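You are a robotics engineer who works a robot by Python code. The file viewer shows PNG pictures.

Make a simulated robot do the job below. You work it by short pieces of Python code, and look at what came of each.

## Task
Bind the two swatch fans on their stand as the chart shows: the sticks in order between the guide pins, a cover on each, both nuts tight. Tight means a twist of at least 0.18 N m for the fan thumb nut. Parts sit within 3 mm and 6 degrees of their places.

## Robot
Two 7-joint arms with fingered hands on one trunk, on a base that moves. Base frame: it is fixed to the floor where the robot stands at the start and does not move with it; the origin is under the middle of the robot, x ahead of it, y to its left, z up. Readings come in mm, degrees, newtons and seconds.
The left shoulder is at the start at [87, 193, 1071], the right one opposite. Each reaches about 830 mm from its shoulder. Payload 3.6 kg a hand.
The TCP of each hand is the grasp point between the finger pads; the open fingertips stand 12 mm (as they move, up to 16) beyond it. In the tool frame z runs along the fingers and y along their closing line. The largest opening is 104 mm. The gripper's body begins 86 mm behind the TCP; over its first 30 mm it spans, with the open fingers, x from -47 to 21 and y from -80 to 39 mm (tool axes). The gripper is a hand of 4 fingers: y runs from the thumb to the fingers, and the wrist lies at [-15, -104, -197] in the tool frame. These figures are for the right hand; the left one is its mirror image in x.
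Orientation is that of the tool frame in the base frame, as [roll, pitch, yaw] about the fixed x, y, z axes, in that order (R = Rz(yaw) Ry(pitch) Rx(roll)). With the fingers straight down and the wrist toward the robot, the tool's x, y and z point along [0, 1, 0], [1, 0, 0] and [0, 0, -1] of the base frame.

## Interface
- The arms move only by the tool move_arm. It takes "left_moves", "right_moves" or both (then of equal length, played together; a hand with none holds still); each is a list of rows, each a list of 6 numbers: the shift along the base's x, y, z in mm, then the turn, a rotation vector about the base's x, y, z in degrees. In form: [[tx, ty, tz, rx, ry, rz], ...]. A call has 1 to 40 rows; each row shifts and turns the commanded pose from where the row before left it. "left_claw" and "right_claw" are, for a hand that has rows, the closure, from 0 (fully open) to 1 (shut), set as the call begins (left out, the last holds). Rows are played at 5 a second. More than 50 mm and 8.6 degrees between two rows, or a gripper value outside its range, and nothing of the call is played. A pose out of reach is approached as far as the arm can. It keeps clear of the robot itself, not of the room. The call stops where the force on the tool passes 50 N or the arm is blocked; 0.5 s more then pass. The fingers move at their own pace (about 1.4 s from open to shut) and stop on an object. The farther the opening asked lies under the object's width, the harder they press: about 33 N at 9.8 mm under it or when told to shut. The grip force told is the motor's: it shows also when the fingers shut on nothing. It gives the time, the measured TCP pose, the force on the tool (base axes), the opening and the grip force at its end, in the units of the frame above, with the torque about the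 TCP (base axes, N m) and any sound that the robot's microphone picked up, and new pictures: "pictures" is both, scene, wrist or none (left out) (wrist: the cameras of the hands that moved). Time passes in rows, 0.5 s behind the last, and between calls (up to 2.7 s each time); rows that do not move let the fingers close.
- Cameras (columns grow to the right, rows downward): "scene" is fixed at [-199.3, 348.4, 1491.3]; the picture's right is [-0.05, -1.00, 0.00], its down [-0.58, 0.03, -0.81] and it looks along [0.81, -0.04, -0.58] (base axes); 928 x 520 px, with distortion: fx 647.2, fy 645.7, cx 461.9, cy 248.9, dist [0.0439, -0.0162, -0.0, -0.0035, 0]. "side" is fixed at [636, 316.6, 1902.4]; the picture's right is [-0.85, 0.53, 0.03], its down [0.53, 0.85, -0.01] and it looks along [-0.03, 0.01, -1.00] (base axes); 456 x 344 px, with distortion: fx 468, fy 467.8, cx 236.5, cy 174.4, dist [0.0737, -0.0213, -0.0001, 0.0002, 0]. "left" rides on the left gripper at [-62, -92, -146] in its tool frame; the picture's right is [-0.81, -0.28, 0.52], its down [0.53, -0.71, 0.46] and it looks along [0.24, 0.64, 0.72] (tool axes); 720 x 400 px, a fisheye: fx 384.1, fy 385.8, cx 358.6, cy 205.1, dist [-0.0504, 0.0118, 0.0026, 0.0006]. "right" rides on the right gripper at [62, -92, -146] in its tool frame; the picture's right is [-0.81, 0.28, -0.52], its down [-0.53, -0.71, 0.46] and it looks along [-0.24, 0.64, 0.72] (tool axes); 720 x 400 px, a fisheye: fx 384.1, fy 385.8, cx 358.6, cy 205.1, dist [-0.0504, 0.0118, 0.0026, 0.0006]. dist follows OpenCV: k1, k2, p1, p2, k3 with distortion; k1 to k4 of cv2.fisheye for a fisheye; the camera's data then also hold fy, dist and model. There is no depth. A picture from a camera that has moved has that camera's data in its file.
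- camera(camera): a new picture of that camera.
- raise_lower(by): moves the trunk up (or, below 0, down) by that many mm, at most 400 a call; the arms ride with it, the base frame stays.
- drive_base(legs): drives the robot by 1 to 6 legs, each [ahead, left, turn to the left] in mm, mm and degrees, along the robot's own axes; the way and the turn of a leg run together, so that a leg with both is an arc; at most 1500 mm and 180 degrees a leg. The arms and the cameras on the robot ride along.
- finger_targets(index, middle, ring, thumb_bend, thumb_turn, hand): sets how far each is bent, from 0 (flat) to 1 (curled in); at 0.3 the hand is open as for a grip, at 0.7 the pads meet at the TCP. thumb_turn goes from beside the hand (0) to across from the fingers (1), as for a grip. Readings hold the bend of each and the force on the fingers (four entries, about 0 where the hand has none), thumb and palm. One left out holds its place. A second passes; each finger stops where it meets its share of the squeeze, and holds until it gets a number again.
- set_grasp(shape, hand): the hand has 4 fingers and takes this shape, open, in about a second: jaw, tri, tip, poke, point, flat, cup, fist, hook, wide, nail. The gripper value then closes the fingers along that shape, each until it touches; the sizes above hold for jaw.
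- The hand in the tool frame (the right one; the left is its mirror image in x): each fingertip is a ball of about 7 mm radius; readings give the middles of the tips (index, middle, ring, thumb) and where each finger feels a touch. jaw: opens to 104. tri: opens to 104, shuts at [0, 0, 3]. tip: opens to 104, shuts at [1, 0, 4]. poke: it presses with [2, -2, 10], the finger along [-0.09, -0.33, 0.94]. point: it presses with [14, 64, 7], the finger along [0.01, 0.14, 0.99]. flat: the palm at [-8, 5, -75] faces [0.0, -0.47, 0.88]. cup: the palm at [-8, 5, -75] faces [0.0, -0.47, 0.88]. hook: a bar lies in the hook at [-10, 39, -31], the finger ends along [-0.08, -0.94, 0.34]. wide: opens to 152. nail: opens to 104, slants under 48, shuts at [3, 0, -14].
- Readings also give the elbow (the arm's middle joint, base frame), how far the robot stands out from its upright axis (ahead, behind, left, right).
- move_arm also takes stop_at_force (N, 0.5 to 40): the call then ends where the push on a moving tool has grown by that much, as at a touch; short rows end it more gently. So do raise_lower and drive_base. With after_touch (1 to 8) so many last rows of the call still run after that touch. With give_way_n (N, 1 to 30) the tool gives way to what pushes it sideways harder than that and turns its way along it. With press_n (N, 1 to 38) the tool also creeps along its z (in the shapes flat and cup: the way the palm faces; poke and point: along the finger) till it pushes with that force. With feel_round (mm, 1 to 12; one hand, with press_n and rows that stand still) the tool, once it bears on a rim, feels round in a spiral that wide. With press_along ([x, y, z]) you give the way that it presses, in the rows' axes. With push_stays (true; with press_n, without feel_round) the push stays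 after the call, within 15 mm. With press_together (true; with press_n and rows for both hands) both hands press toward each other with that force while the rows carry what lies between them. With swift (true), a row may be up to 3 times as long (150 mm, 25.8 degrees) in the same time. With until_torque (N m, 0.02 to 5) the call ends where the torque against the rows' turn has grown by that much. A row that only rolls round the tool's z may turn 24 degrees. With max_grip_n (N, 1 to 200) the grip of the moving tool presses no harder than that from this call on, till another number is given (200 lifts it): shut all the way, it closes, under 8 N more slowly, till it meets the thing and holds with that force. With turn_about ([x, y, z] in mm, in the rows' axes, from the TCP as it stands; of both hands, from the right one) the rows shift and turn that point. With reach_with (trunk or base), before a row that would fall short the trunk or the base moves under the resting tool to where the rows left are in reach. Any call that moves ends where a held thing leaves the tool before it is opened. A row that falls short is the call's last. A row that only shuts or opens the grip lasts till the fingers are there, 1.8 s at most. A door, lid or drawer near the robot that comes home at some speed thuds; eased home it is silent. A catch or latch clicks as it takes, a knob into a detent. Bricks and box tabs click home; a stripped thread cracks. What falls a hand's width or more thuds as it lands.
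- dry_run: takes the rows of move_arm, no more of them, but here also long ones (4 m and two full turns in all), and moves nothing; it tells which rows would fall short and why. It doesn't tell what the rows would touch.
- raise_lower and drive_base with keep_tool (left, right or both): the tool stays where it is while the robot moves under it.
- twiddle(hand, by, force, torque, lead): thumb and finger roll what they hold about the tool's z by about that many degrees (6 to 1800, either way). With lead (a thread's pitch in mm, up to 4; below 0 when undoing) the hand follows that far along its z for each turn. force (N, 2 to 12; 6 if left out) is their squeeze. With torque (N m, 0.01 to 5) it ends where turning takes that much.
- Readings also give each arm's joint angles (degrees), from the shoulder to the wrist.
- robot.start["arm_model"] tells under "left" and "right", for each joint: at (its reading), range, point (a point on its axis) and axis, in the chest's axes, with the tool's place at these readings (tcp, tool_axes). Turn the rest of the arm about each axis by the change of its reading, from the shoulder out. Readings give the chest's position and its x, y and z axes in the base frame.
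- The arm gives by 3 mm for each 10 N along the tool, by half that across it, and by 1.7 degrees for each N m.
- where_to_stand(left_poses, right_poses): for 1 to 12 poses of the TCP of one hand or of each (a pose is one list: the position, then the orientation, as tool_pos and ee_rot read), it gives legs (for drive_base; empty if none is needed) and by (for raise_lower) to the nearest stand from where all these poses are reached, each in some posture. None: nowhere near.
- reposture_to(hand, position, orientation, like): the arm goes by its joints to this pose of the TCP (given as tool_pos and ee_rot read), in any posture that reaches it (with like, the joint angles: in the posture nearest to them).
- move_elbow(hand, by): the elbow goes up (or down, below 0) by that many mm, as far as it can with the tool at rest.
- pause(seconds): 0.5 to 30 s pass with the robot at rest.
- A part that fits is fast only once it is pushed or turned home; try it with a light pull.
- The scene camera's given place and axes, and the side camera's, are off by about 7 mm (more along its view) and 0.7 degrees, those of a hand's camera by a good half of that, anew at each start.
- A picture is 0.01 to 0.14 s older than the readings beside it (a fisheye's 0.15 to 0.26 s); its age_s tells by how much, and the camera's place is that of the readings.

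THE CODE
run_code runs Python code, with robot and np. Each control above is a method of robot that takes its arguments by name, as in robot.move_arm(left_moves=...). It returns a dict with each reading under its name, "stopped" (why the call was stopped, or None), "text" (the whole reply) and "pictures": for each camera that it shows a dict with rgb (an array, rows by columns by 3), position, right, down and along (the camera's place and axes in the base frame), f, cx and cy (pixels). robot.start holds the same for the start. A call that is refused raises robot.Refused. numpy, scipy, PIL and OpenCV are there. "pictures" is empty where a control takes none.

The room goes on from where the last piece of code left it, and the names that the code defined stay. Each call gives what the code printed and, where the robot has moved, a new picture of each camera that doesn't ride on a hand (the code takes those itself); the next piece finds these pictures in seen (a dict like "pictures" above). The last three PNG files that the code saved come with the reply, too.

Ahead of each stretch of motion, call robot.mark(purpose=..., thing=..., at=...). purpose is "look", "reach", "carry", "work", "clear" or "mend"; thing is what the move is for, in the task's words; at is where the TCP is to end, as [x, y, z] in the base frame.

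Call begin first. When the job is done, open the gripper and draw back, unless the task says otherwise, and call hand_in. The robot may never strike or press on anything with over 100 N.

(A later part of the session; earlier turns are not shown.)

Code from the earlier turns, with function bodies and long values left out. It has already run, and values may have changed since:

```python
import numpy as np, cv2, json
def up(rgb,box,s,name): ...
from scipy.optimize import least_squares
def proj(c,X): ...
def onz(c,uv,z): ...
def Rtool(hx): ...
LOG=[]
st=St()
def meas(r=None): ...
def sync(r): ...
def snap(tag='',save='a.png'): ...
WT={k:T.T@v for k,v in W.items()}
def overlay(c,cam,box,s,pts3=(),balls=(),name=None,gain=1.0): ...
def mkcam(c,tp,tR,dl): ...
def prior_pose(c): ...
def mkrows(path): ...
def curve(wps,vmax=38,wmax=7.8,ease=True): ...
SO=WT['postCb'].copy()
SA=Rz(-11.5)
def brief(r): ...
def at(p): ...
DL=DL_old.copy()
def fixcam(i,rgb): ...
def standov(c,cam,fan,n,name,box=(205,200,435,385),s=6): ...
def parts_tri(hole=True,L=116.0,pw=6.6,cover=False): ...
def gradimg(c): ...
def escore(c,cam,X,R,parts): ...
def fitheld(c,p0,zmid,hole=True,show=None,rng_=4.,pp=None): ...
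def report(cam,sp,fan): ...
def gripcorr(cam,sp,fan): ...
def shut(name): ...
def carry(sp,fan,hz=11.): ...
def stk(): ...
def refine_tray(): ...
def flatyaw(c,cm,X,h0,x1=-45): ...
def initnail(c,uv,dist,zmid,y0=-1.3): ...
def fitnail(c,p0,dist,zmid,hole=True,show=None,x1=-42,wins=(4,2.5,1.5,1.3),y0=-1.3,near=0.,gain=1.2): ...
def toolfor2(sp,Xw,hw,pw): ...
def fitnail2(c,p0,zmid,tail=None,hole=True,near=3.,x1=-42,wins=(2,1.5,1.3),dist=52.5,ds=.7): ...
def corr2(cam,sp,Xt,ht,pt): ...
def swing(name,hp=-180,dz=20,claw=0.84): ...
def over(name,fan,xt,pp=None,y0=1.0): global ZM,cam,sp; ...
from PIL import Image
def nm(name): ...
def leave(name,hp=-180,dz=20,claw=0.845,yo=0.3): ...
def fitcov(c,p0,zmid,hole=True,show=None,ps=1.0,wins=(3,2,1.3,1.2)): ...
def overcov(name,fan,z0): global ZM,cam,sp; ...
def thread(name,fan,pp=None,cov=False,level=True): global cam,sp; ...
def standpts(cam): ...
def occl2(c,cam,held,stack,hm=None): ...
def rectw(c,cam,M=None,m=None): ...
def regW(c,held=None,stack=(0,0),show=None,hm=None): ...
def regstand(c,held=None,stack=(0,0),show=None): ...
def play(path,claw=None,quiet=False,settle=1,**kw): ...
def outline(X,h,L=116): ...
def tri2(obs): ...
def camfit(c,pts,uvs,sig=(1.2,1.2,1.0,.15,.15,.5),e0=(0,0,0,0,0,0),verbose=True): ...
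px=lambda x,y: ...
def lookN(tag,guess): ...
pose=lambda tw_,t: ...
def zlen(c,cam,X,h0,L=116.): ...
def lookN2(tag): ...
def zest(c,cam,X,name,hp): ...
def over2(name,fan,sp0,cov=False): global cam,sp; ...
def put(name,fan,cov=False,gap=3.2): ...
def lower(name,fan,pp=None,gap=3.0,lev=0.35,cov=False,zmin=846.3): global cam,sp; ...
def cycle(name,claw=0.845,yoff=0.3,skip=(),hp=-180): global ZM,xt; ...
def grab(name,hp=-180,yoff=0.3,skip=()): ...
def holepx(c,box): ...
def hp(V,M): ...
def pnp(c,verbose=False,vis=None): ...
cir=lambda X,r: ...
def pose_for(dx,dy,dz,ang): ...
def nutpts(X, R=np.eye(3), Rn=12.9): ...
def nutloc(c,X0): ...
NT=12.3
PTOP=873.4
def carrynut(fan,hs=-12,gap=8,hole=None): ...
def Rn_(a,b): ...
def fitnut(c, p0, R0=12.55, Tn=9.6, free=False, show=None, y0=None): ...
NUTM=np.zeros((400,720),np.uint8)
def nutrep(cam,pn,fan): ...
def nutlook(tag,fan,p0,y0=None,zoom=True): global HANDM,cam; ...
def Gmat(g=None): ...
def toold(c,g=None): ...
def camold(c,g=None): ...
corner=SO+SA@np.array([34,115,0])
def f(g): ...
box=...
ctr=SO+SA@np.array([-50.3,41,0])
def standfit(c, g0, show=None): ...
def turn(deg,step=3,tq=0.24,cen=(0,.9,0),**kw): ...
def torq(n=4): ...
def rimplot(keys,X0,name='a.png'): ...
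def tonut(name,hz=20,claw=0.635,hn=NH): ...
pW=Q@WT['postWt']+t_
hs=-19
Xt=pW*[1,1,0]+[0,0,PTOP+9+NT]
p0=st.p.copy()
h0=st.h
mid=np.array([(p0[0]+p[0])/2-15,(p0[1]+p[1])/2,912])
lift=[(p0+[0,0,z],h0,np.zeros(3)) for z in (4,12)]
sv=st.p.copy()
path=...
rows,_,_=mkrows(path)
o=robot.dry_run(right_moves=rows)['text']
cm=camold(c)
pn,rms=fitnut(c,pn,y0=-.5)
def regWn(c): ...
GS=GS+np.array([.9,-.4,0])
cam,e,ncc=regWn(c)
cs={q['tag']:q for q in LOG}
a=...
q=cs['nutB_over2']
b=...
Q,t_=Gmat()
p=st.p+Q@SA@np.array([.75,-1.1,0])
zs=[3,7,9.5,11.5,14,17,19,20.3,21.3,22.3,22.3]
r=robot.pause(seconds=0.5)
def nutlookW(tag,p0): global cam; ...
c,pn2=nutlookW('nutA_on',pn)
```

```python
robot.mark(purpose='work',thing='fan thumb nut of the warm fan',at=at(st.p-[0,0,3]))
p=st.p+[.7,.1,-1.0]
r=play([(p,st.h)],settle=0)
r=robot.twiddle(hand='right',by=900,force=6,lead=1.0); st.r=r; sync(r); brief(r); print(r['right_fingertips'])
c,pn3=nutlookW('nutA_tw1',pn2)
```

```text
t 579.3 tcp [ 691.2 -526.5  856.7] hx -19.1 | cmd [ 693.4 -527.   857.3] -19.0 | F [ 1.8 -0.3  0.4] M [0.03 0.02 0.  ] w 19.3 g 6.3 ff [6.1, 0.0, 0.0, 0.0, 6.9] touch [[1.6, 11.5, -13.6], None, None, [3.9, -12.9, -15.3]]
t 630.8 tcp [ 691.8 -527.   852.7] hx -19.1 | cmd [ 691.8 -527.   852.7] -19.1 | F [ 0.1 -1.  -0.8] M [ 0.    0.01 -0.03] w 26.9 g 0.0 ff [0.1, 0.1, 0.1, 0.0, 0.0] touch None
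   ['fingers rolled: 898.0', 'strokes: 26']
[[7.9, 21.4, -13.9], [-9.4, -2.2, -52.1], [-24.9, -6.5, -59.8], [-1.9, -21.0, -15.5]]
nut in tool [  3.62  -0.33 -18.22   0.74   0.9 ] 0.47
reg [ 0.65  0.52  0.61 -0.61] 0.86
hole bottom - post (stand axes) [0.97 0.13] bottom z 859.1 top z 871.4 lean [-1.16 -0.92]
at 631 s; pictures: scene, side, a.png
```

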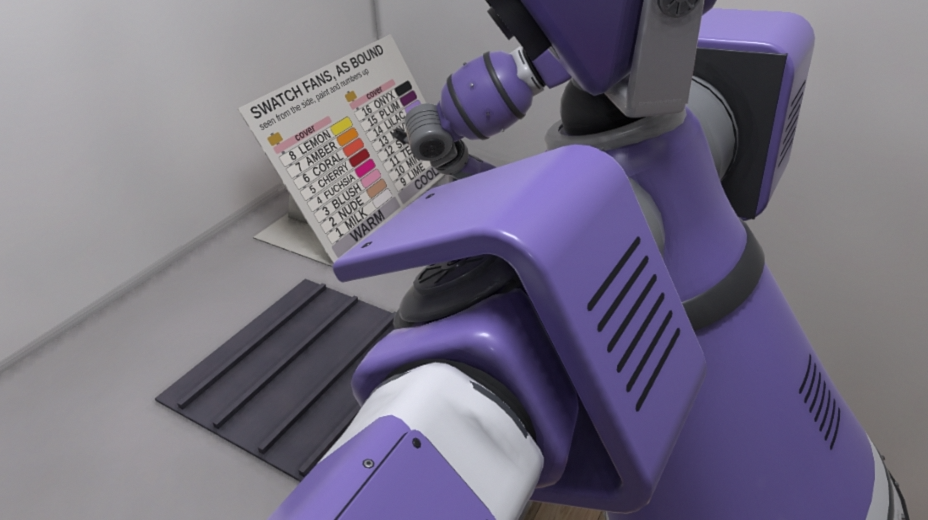

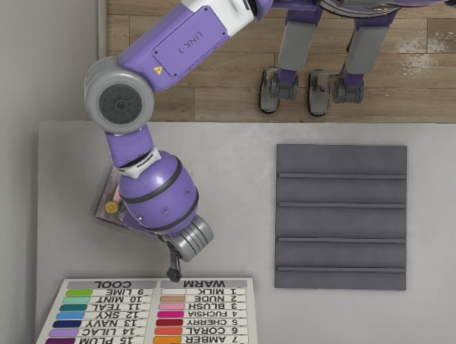

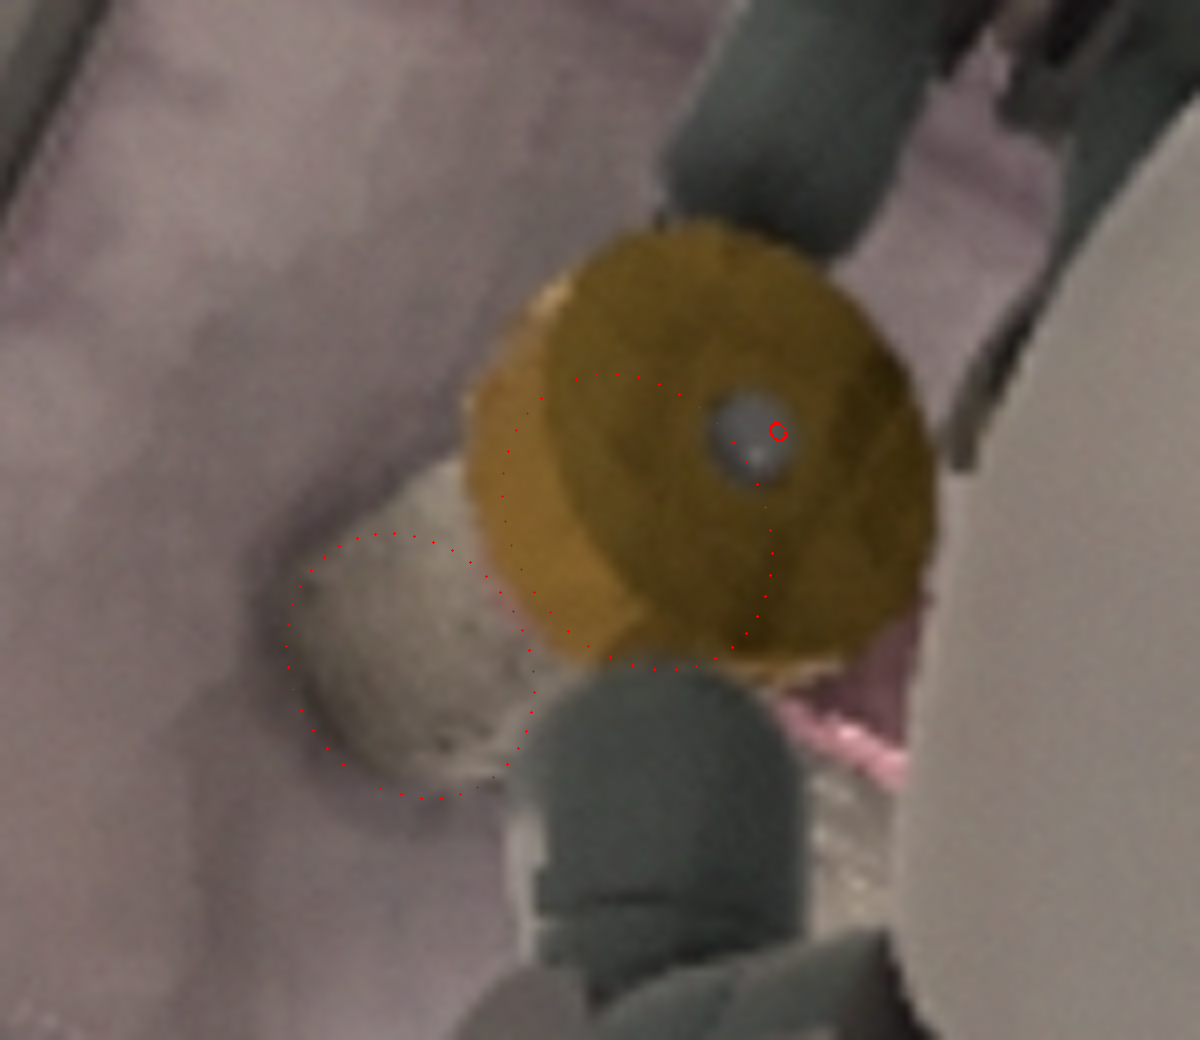

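```python
r=robot.twiddle(hand='right',by=300,force=6,lead=0.8); st.r=r; sync(r); brief(r); print(r['right_fingertips'])
c,pn4=nutlookW('nutA_tw2',pn3)
```

```text
t 674.3 tcp [ 702.9 -528.5  853.1] hx 7.1 | cmd [ 702.9 -528.5  853.1] 7.1 | F [1.5 1.3 0.1] M [0.   0.09 0.02] w 0.1 g 8.4 ff [0.0, 0.0, 0.0, 0.0, 0.0] touch None
   ['fingers rolled: 218.0', 'strokes: 7', 'stopped: the grip shut on nothing']
[[4.3, 1.4, -14.3], [-6.8, -2.3, -58.8], [-25.1, -4.6, -65.9], [2.8, -8.2, -15.8]]
nut in tool [  4.66  -0.42 -20.19   1.53  -1.68] 0.33
reg [ 6.17  7.19 11.2  -3.12] 0.04
hole bottom - post (stand axes) [15.74 11.79] bottom z 871.9 top z 884.2 lean [ 2.47 -1.03]
at 674 s; pictures: scene, side, a.png
```

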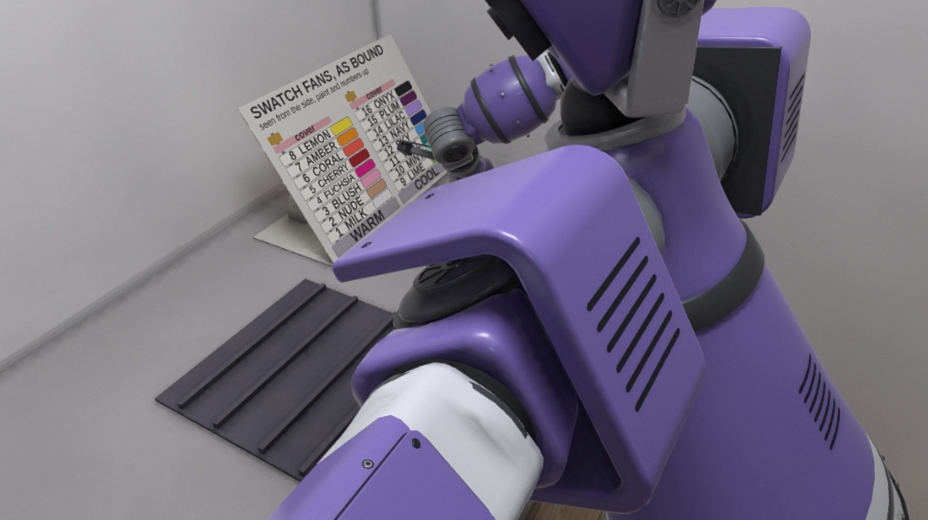

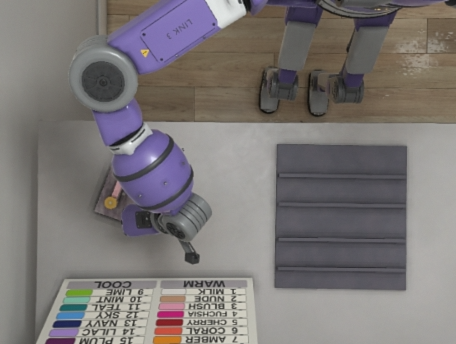

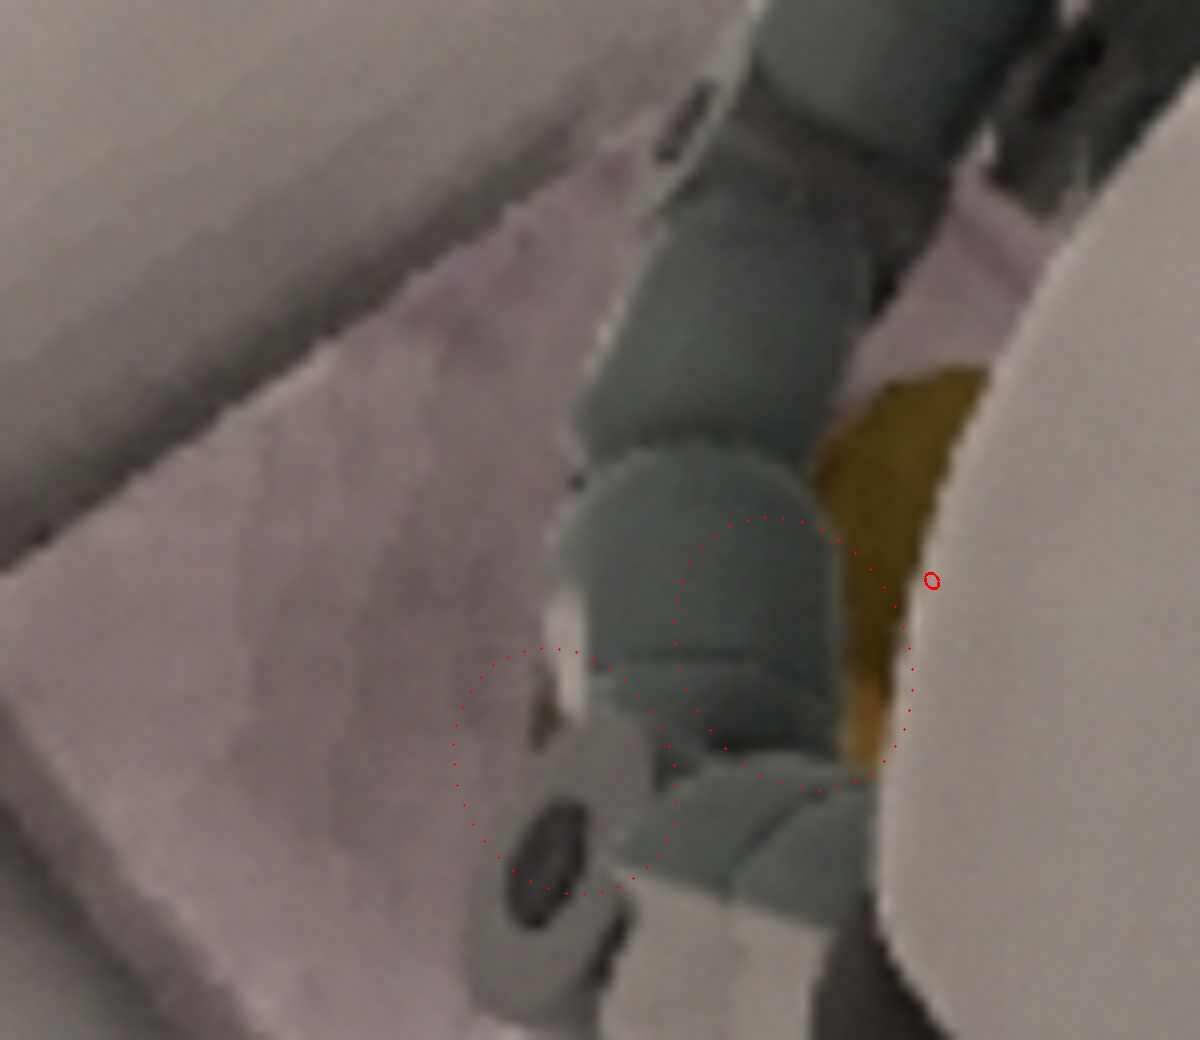

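```python
print([l for l in r['text'].split('\n') if not l.startswith(('left_','right_'))])
c=snap('nutA_lost','a.png')
q=robot.camera(camera='side')['pictures']['side']; up(q['rgb'],(70,130,210,260),8,'b.png')
```

```text
['t: 674.3', 'trunk travel left (down, up): [-462.0, 74.0]', 'robot x, y, heading: [195.8, 166.1, 55.4]', 'stands out: [534.0, 260.0, 571.0, 524.0]', 'chest position: [218.5, 193.1, 1243.1]', 'chest axes: [[0.5305, 0.7636, -0.3681], [-0.8213, 0.5705, -0.0002], [0.2099, 0.3024, 0.9298]]', 'stops so far: 1', 'fingers rolled: 218.0', 'strokes: 7', 'stopped: the grip shut on nothing']
at 674 s; pictures: a.png, b.png
```

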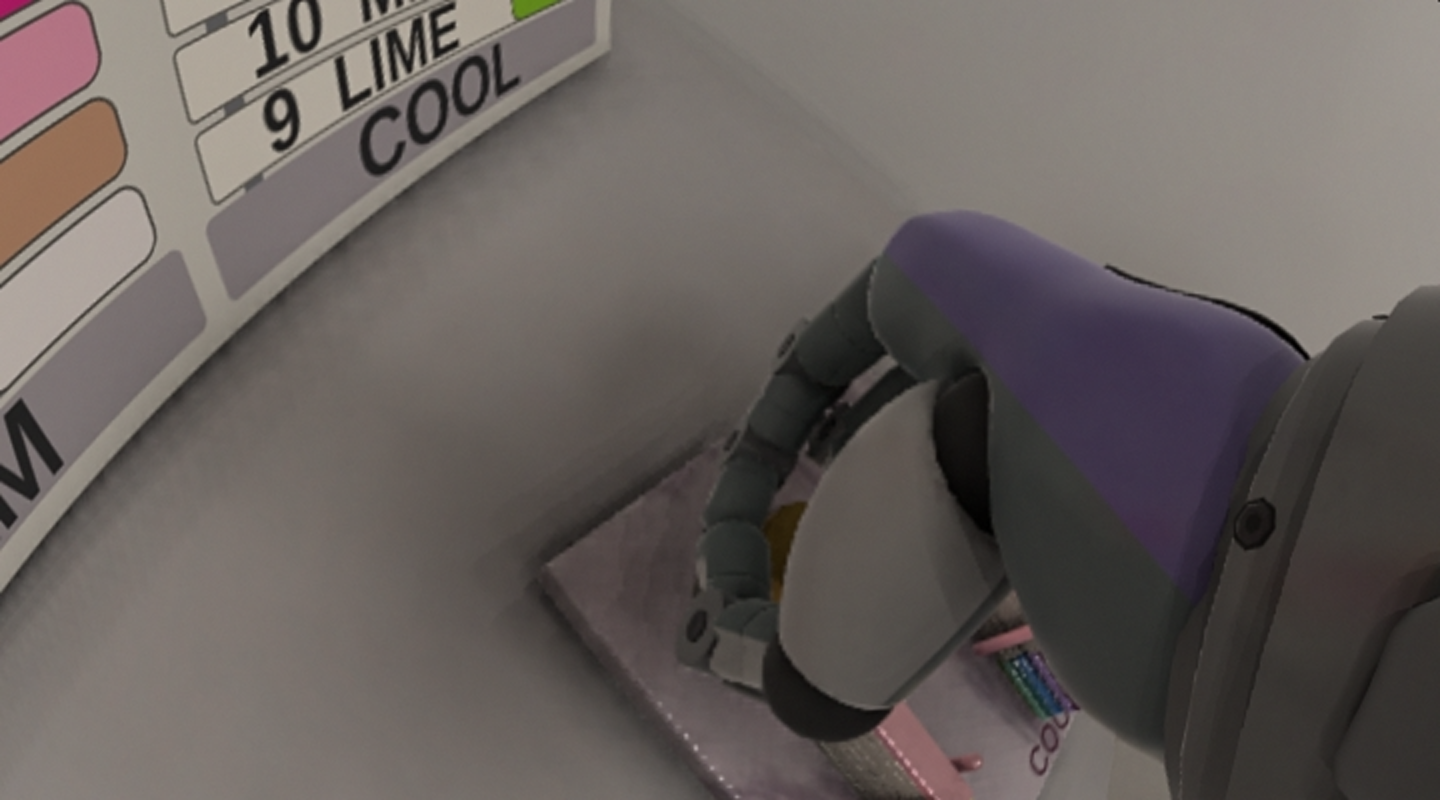

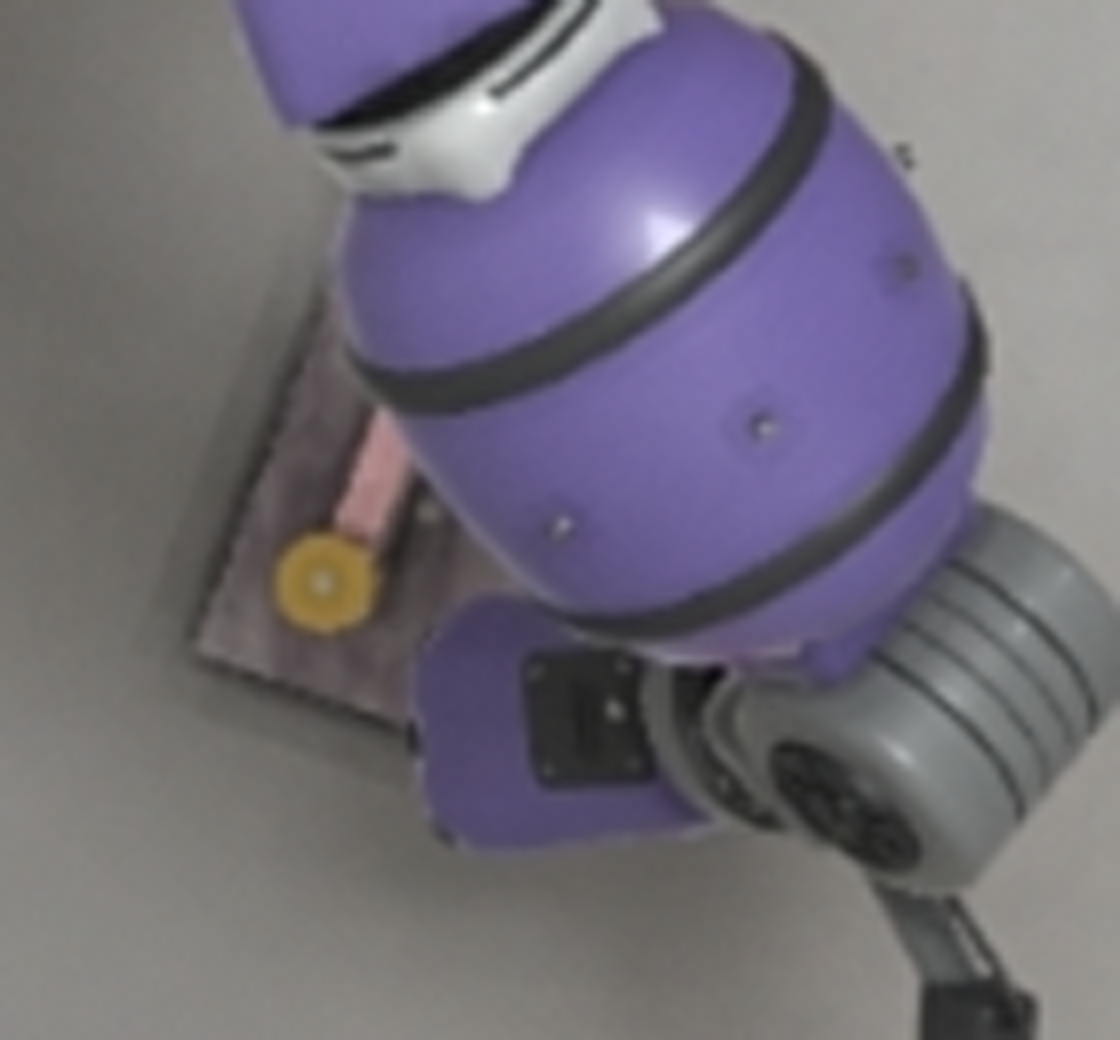

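```python
P3=np.array([corner]); U=np.array([[272.5,284.3]])
E1=np.array([[345,229.0]]); E2=np.array([[347,374.0]])
def f(g):
    cm=camold(c,g); r1=(proj(cm,P3)-U).ravel()
    a=(SA.T@(np.ravel(onz(cm,E1[0],830.2))-SO))[0]-34; b=(SA.T@(np.ravel(onz(cm,E2[0],830.2))-SO))[1]-115
    return np.r_[r1,a*1.7,b*1.7]
s=least_squares(f,GS); print(s.x,s.fun.round(1)); g3=s.x; cm=camold(c,g3)
pins=np.array([WT[k+'t'] for k in('gW1','gW2','gC1','gC2')])
overlay(c,cm,(250,190,560,400),4,pts3=[box,cir(WT['postWt'],12.9),cir(WT['postWt']-[0,0,8.3],12.9),cir(WT['postWb'],9.05)]+[cir(x,2.5) for x in pins],name='a.png',gain=1.4)
print('nut in tool',cm['tR'].T@(WT['postWt']-cm['tp']))
Q,t_=Gmat(g3); print('centre moved',Q@ctr+t_-ctr, 'postW',Q@WT['postWt']+t_, st.p)
```

```text
[-20.4  -12.04  -6.16] [-0. -0.  0.  0.]
nut in tool [-13.89   1.07 -18.  ]
centre moved [-14.77  -7.92   0.  ] postW [ 688.91 -530.42  870.88] [ 702.92 -528.49  853.1 ]
at 674 s; pictures: a.png
```

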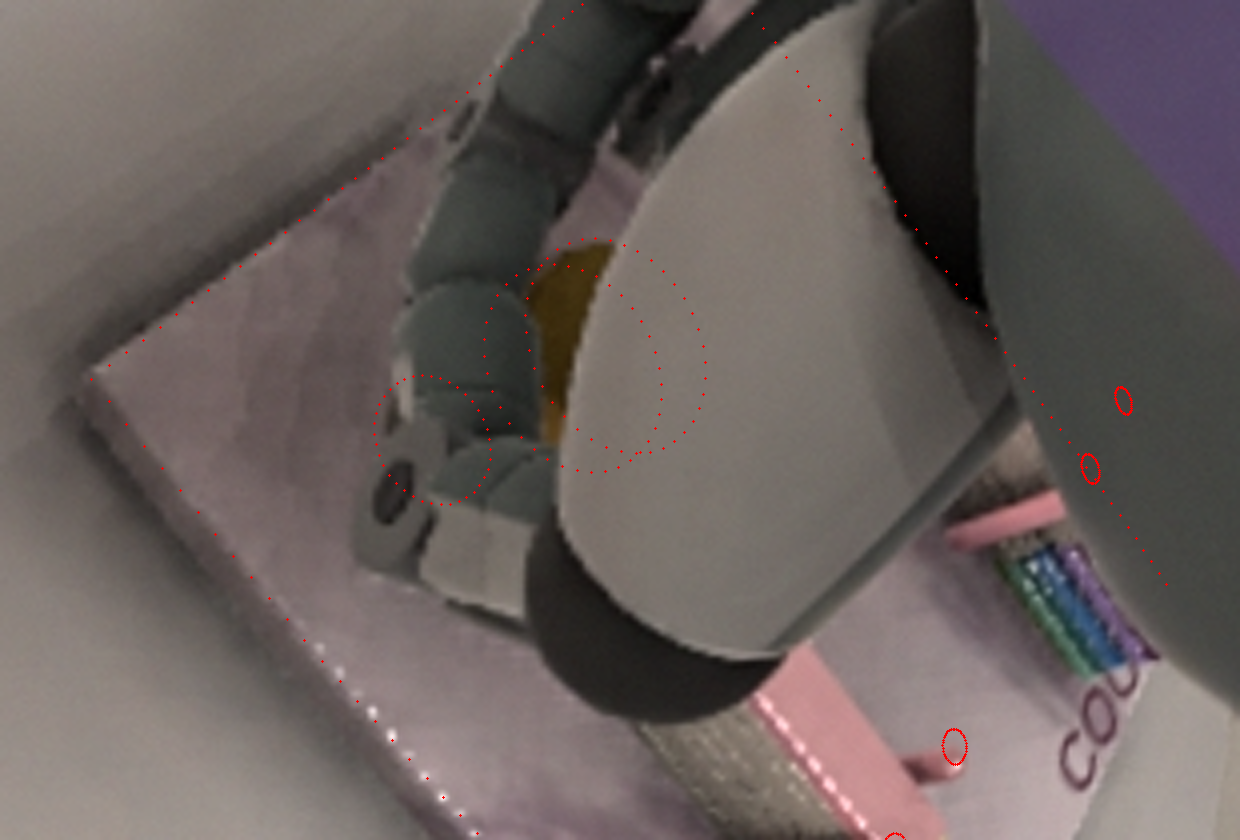

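```python
GS=g3.copy(); Q,t_=Gmat(); nutW=Q@WT['postWt']+t_
HT=16
hov=nutW*[1,1,0]+[0.8,0,897]-Rtool(HT)@np.array([0,1.,0])
robot.mark(purpose='mend',thing='fan thumb nut of the warm fan',at=at(hov-[0,0,26]))
p0=st.p.copy(); h0=st.h; ex=Rtool(h0)[:,0]
path=curve([(p0+ex*3.5+[0,0,3],h0),(p0+ex*4+[0,0,16],h0),(p0+ex*1+[0,0,30],h0+2),(hov,HT)],vmax=12)
r=play(path,settle=0)
r=robot.set_grasp(shape='tri',hand='right'); st.r=r; brief(r); print(r['right_fingertips'])
c=snap('nutA_hov','b.png'); cm=camold(c)
overlay(c,cm,(230,180,470,400),5,pts3=[box,cir(WT['postWb'],9.05),cir(WT['postWt'],12.9),cir(WT['postWt']-[0,0,8.3],12.9),cir(WT['postCt'],12.9)],name='a.png',gain=1.3);
```

```text
t 676.0 tcp [ 687.6 -528.5  897. ] hx 15.9 | cmd [ 689.4 -529.5  897. ] 16.0 | F [-0.9 -1.   0.9] M [-0.02  0.01  0.02] w 0.1 g 6.0 ff [0.0, 0.0, 0.0, 0.0, 0.0] touch None
t 676.9 tcp [ 687.7 -528.7  897.1] hx 15.9 | cmd [ 689.4 -529.5  897. ] 16.0 | F [-0.1  0.4 -0.2] M [ 0.04  0.04 -0.01] w 92.4 g 0.1 ff [0.0, 0.0, 0.1, 0.0, 0.0] touch None
[[8.1, 57.5, 3.9], [-8.7, 49.9, 5.5], [-25.9, -7.0, -56.5], [1.1, -55.8, 3.1]]
at 677 s; pictures: scene, side, b.png, a.png
```

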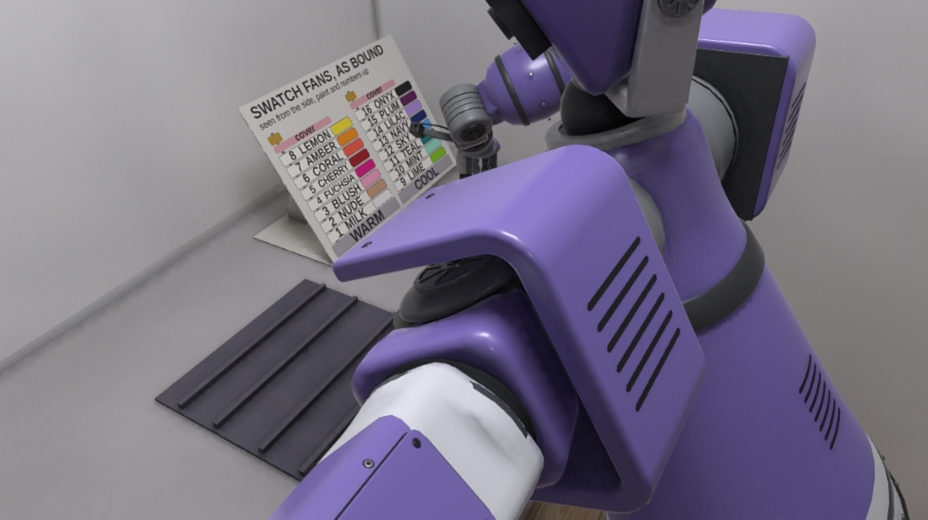

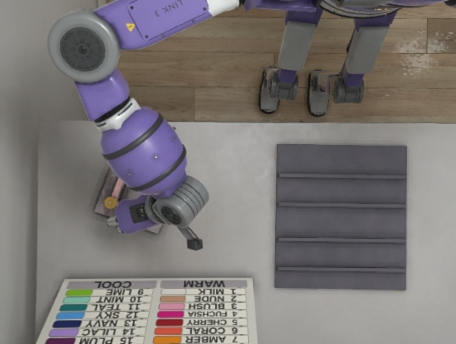

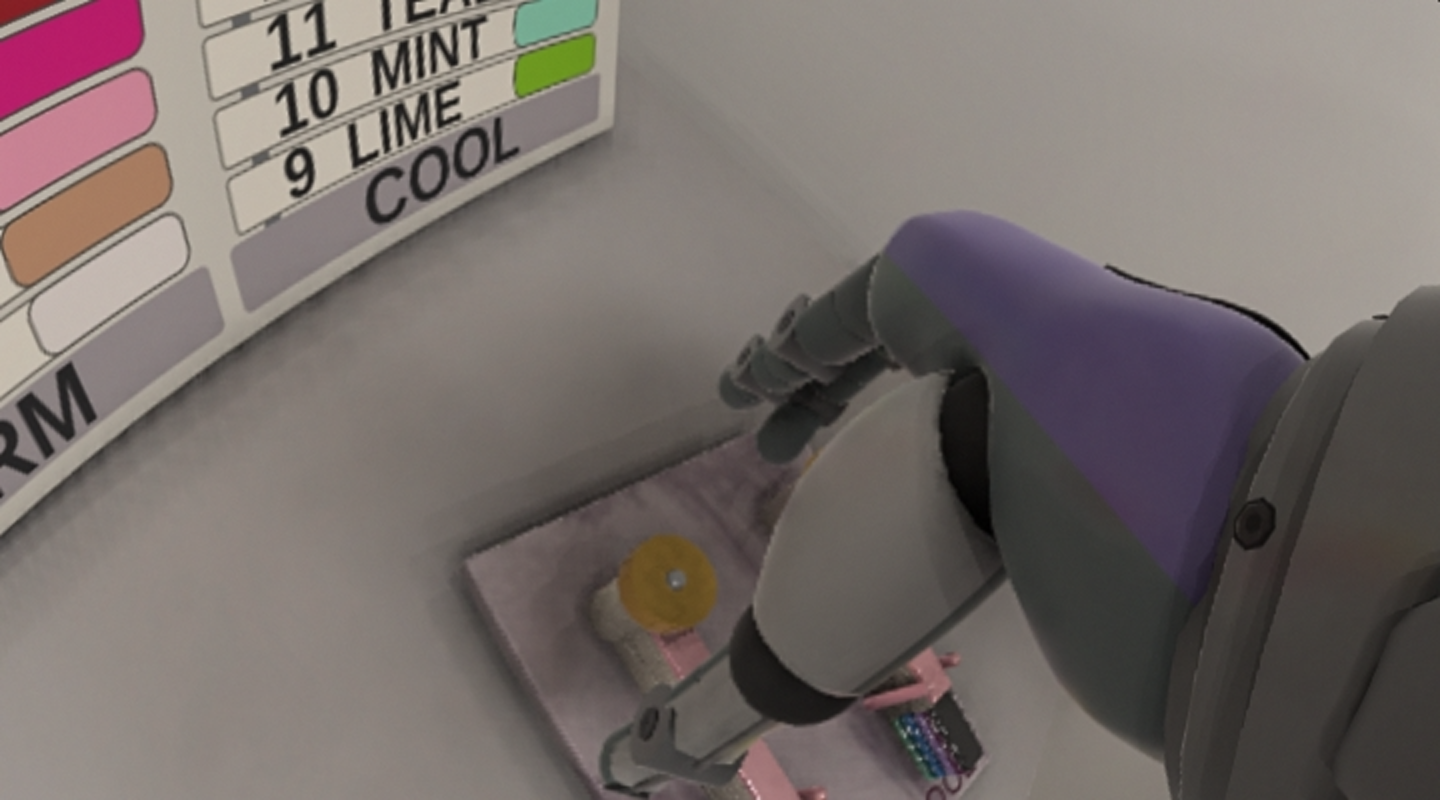

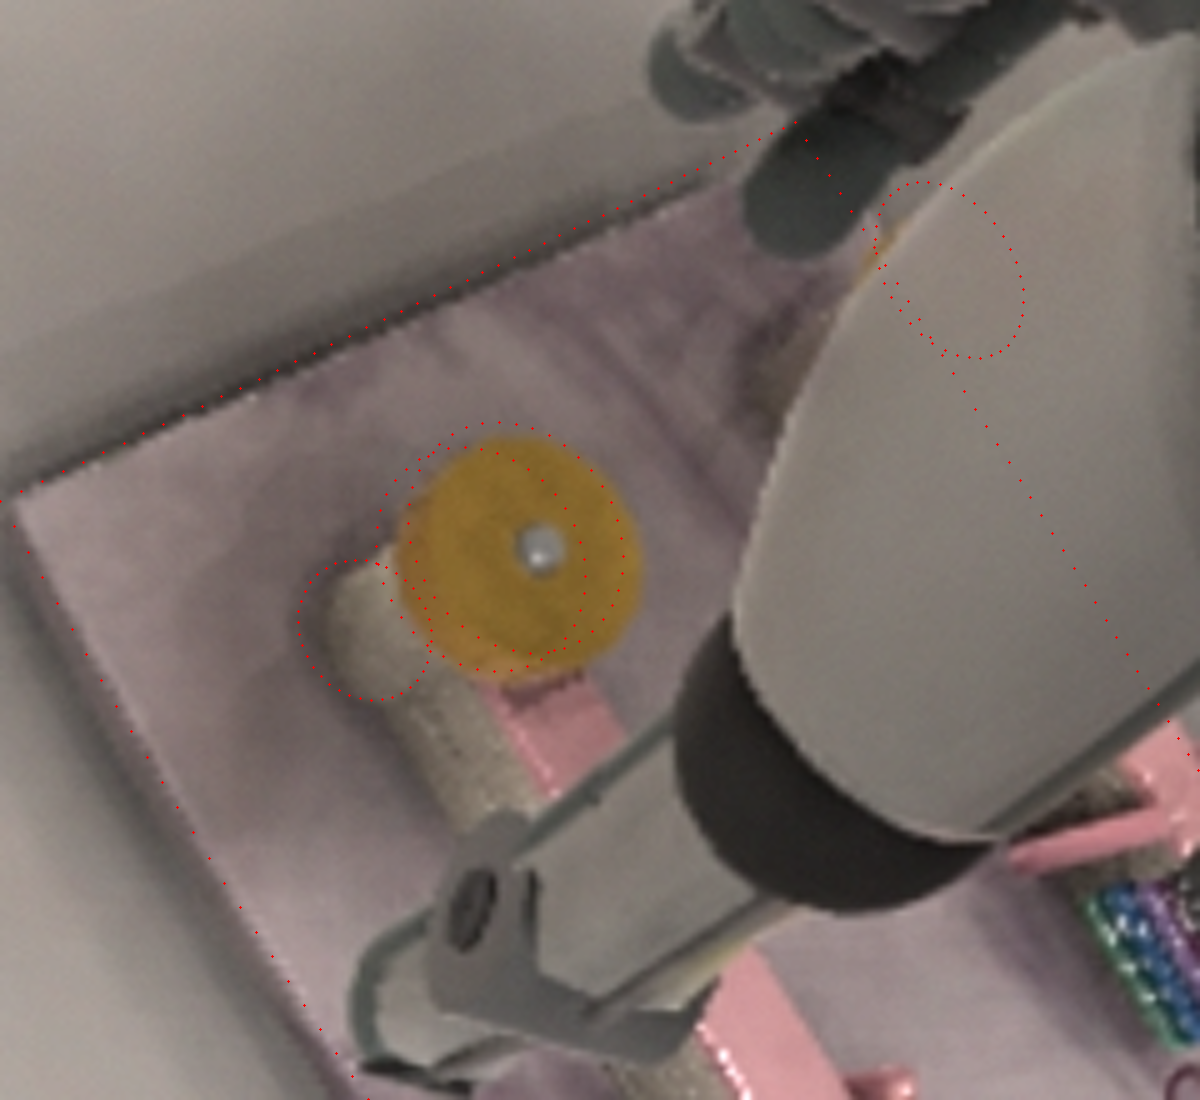

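```python
cam=mkcam(c,*prior_pose(c),DL)
Xn=np.ravel(onz(cam,np.array([337.5,289.3]),871.3)); print(Xn,cam['tR'].T@(Xn-cam['tp']),cam['tp'])
tgt=Xn*[1,1,0]+[0,0,871.2]-Rtool(HT)@np.array([0.2,.9,0]); d=tgt-cam['tp']; print(d)
assert np.linalg.norm(d[:2])<3.5
p=st.p+d
robot.mark(purpose='reach',thing='fan thumb nut of the warm fan',at=at(p))
r=play([(p+[0,0,z],HT) for z in (24,20,14,8,3,0,0)],claw=0.62,stop_at_force=3); print(r['right_fingertips'])
c=snap('nutA_tri',None); cam=mkcam(c,*prior_pose(c),DL)
overlay(c,cam,(270,190,450,370),6,pts3=[cir(Xn,12.9),cir(Xn-[0,0,8.3],12.9),cir(Xn,2.5)],name='a.png',gain=1.4); print(cam['tR'].T@(Xn-cam['tp']))
for deg in (120,140,160):
    rows=[[0,0,0,0,0,-4.]]*(deg//4); print(deg,robot.dry_run(right_moves=rows)['text'][:260])
```

```text
[ 686.33 -530.83  871.3 ] [-1.85  2.15 25.46] [ 687.56 -528.21  896.76]
[ -1.67  -1.81 -25.56]
t 678.8 tcp [ 684.8 -530.6  870.8] hx 15.9 | cmd [ 687.8 -531.3  871.4] 16.0 | F [-0.5 -0.5  0.7] M [-0.03  0.01  0.01] w 39.9 g 0.1 ff [0.0, 0.0, 0.1, 0.0, 0.0] touch None
[[7.5, 26.6, 3.9], [-8.8, 26.6, 4.5], [-25.2, -6.2, -55.3], [-0.1, -28.3, 3.1]]
[ 0.82  0.86 -0.4 ]
120 every row is in reach
right fingertips at the last pose, as now bent (base frame): [[802.0, 269.0, 867.0], [790.0, 281.0, 867.0], [803.0, 316.0, 926.0], [836.0, 312.0, 868.0]]
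140 every row is in reach
right fingertips at the last pose, as now bent (base frame): [[794.0, 275.0, 867.0], [787.0, 291.0, 867.0], [812.0, 319.0, 926.0], [841.0, 304.0, 868.0]]
160 every row is in reach
right fingertips at the last pose, as now bent (base frame): [[789.0, 283.0, 867.0], [788.0, 300.0, 867.0], [821.0, 318.0, 926.0], [844.0, 295.0, 868.0]]
at 679 s; pictures: scene, side, a.png
```

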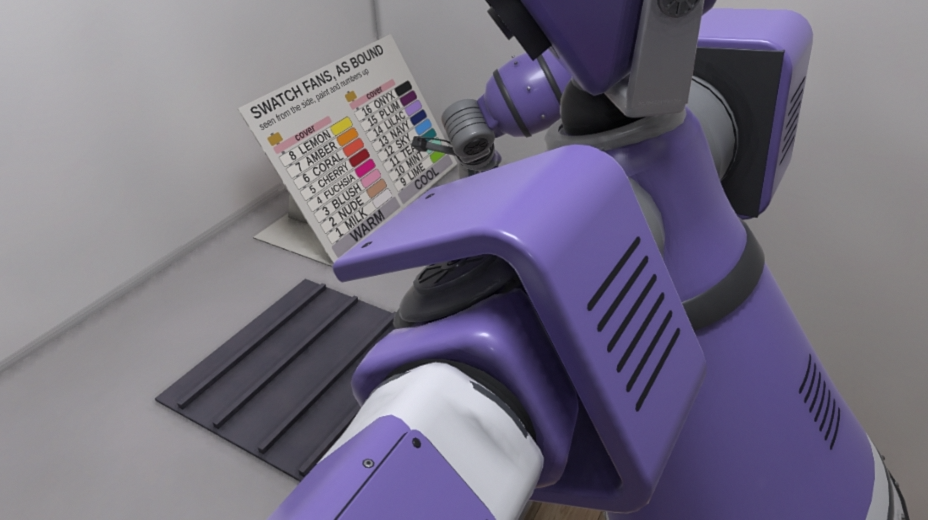

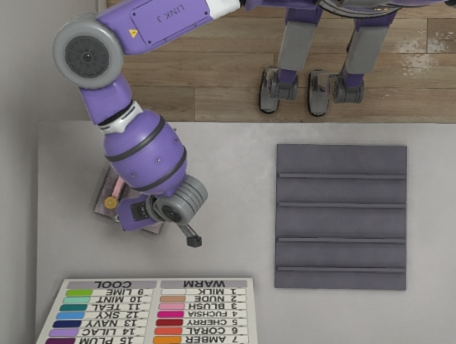

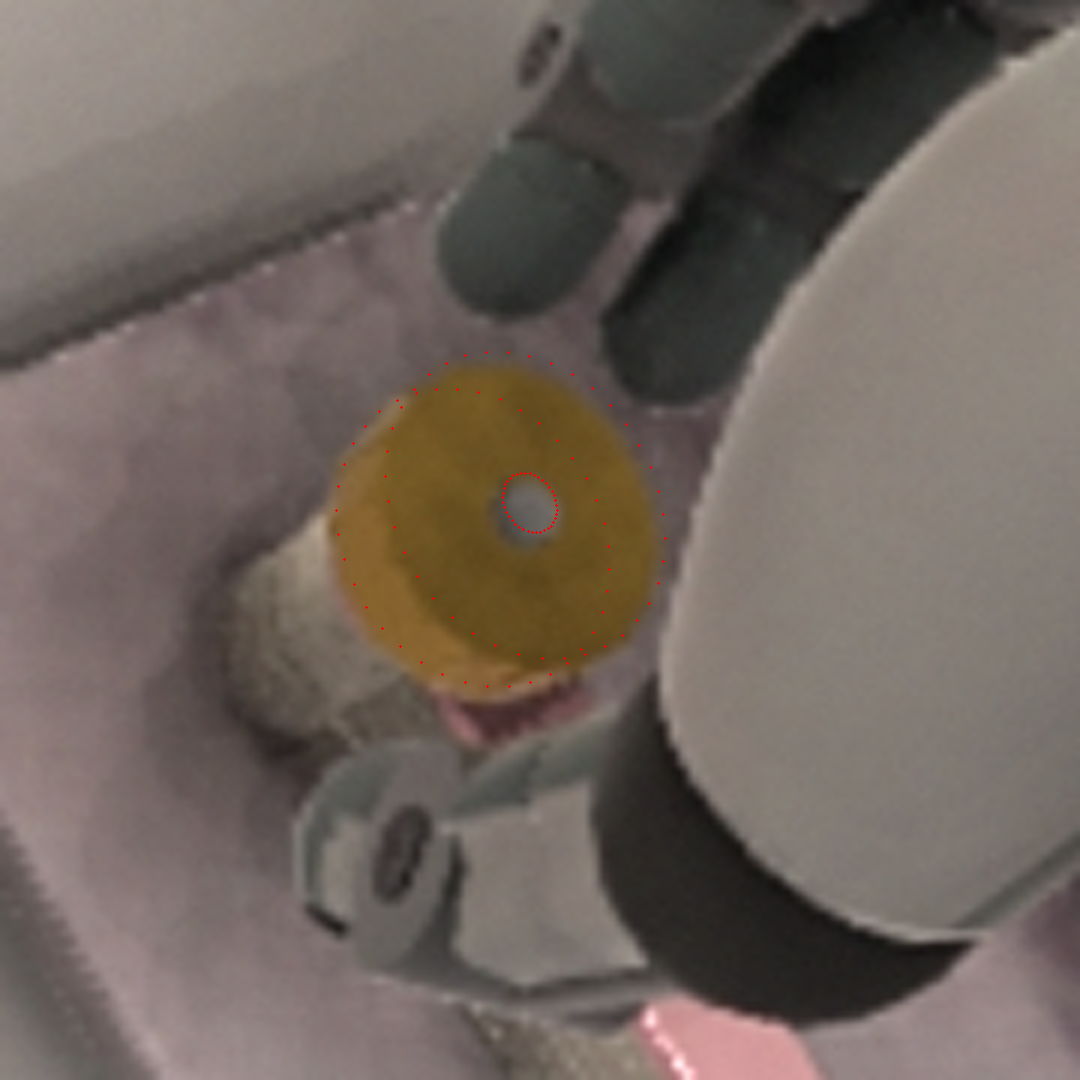

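```python
robot.mark(purpose='work',thing='fan thumb nut of the warm fan',at=at(st.p))
p=st.p+st.R@np.array([.7,-.2,0])
r=play([(p,HT)]*4,claw=1.0,max_grip_n=22); print(r['right_fingertips'])
c=snap('nutA_tri2',None)
def yawW(c,g0):
    o=toold(c,g0); cm=mkcam(o,*prior_pose(o),DL); return cm
z0=meas()[0][2]
r=turn(35,step=5,tq=0.23,press_n=5)
st.p[2]+=meas()[0][2]-z0
m=torq(2)
c=snap('nutA_t1',None)
overlay(c,camold(c),(200,150,560,400),4,pts3=[box,cir(WT['postWt'],12.9),cir(WT['postCt'],12.9)],name='a.png',gain=1.3);
```

```text
t 680.9 tcp [ 685.8 -529.8  871.3] hx 15.9 | cmd [ 688.4 -530.9  871.4] 16.0 | F [-0.7  0.9  0.2] M [-0.01 -0.03  0.  ] w 16.5 g 20.0 ff [9.1, 8.4, 0.0, 0.1, 17.3] touch [[5.1, 11.6, 4.2], [-5.2, 9.8, 2.8], None, [-0.4, -12.6, 3.6]]
[[9.0, 15.0, 3.8], [-9.3, 13.2, 2.7], [-24.5, -6.3, -64.9], [-0.4, -17.2, 3.7]]
t 682.7 tcp [ 686.3 -529.9  869.7] hx -18.5 | cmd [ 688.9 -530.9  871.4] -19.0 | F [-0.4  0.3  3.7] M [-0.01 -0.01  0.14] w 16.2 g 21.7 ff [13.0, 9.1, 0.0, 0.1, 22.1] touch [[6.6, 11.0, 3.9], [-7.8, 8.9, 2.4], None, [-1.9, -11.7, 2.1]]
[[8.2, 15.0, 4.1], [-10.0, 13.1, 3.7], [-24.7, -4.8, -66.2], [-2.8, -15.9, 1.4]]
F [-2.3   0.91  5.  ] M [-0.02 -0.01  0.14] Mz [0.13 0.15] ff [13.3, 8.7, 0.0, 0.1, 22.4, 0.1]
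at 684 s; pictures: scene, side, a.png
```

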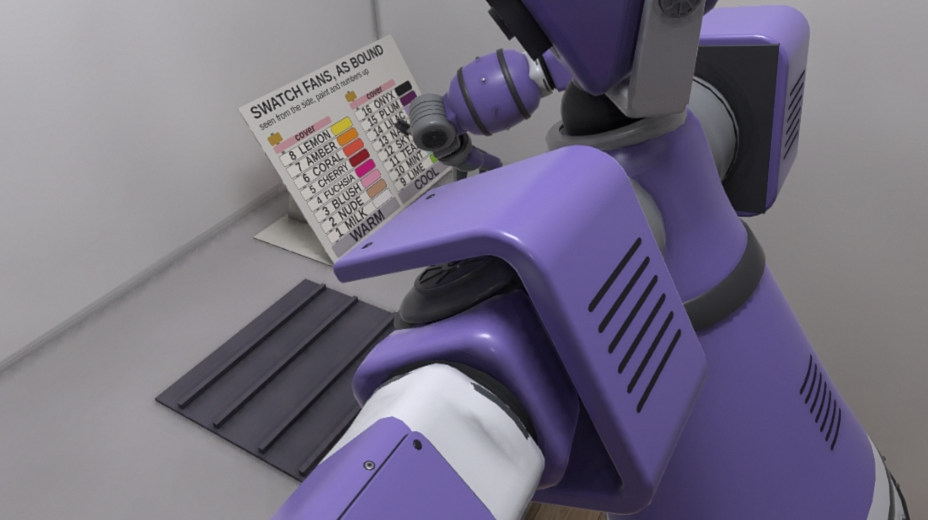

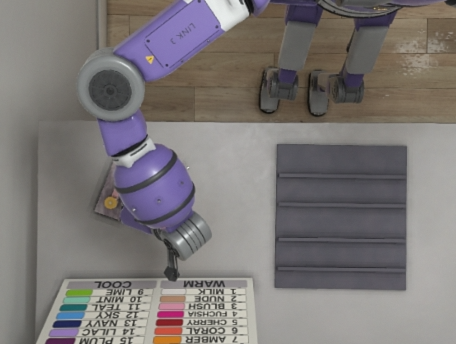

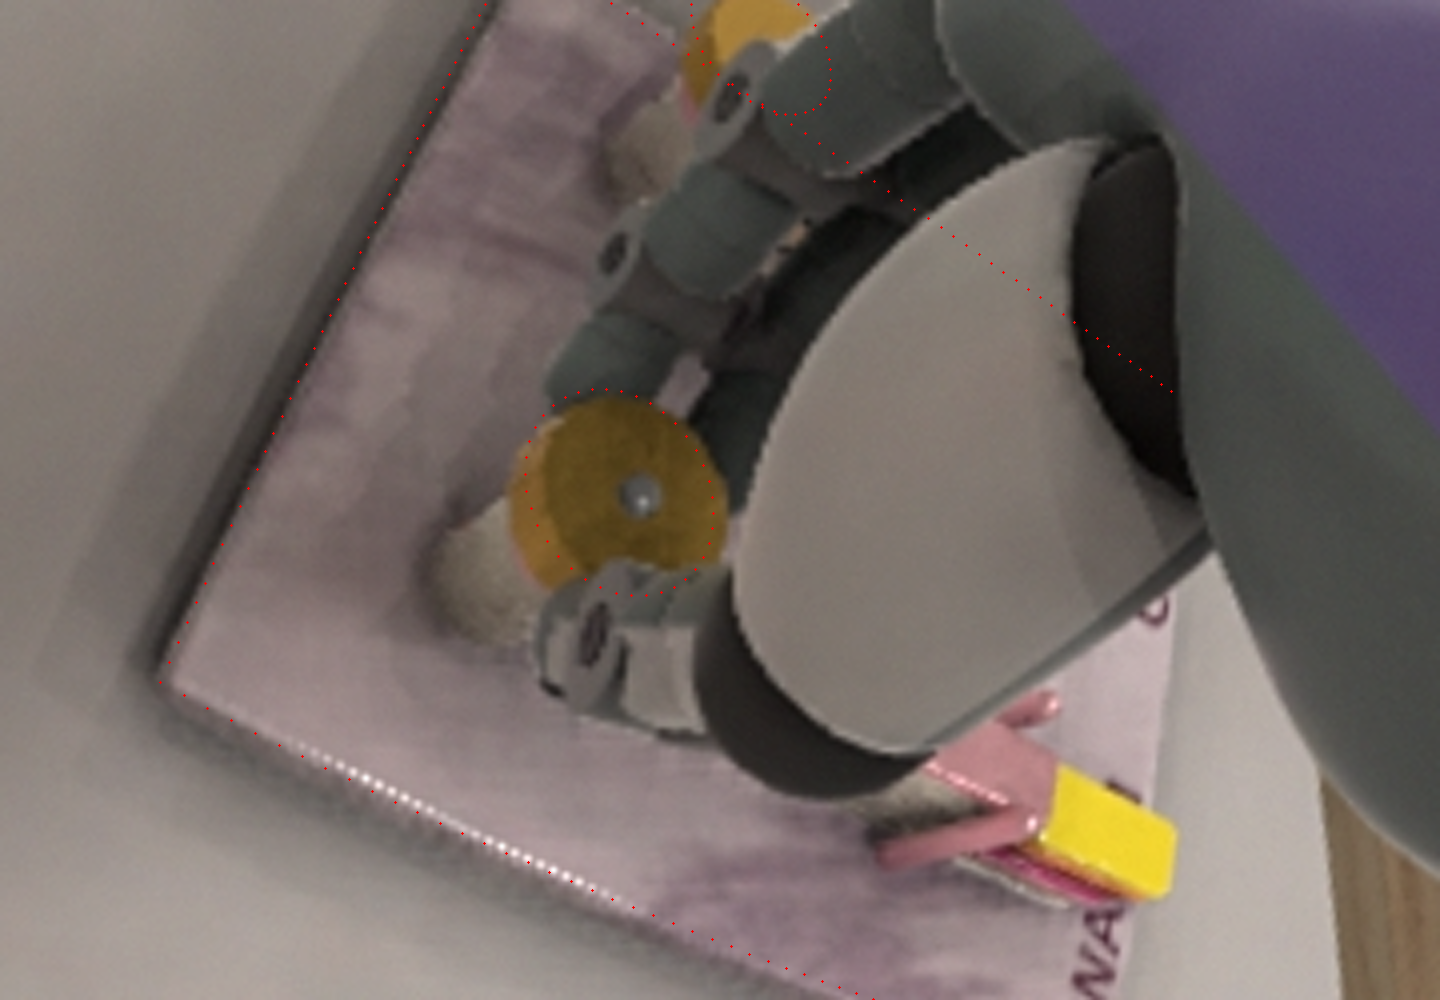

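```python
r=turn(50,step=5,tq=0.12,press_n=5)
m=torq(2)
c=snap('nutA_t2',None)
overlay(c,camold(c),(200,150,560,400),4,pts3=[box,cir(WT['postWt'],12.9),cir(WT['postCt'],12.9)],name='a.png',gain=1.3);
```

```text
t 685.4 tcp [ 685.3 -528.7  869.7] hx -41.2 | cmd [ 689.2 -531.1  869.8] -41.4 | F [-2.7  1.8  1.4] M [-0.05  0.02  0.32] w 16.0 g 21.1 ff [12.7, 10.1, 0.1, 0.0, 24.0] touch [[7.0, 11.6, 4.0], [-9.6, 9.9, 6.8], None, [-0.7, -12.5, 2.4]]
   ['stopped in row 7 (right hand): the torque grew by the amount asked; the commanded pose is now the measured one']
[[8.2, 15.0, 4.1], [-9.6, 14.3, 2.7], [-24.7, -4.8, -66.2], [-2.1, -15.1, 1.4]]
F [-2.68  1.97  1.85] M [-0.03 -0.01  0.24] Mz [0.25 0.24] ff [13.7, 9.8, 0.0, 0.1, 24.8, 0.0]
at 686 s; pictures: scene, side, a.png
```

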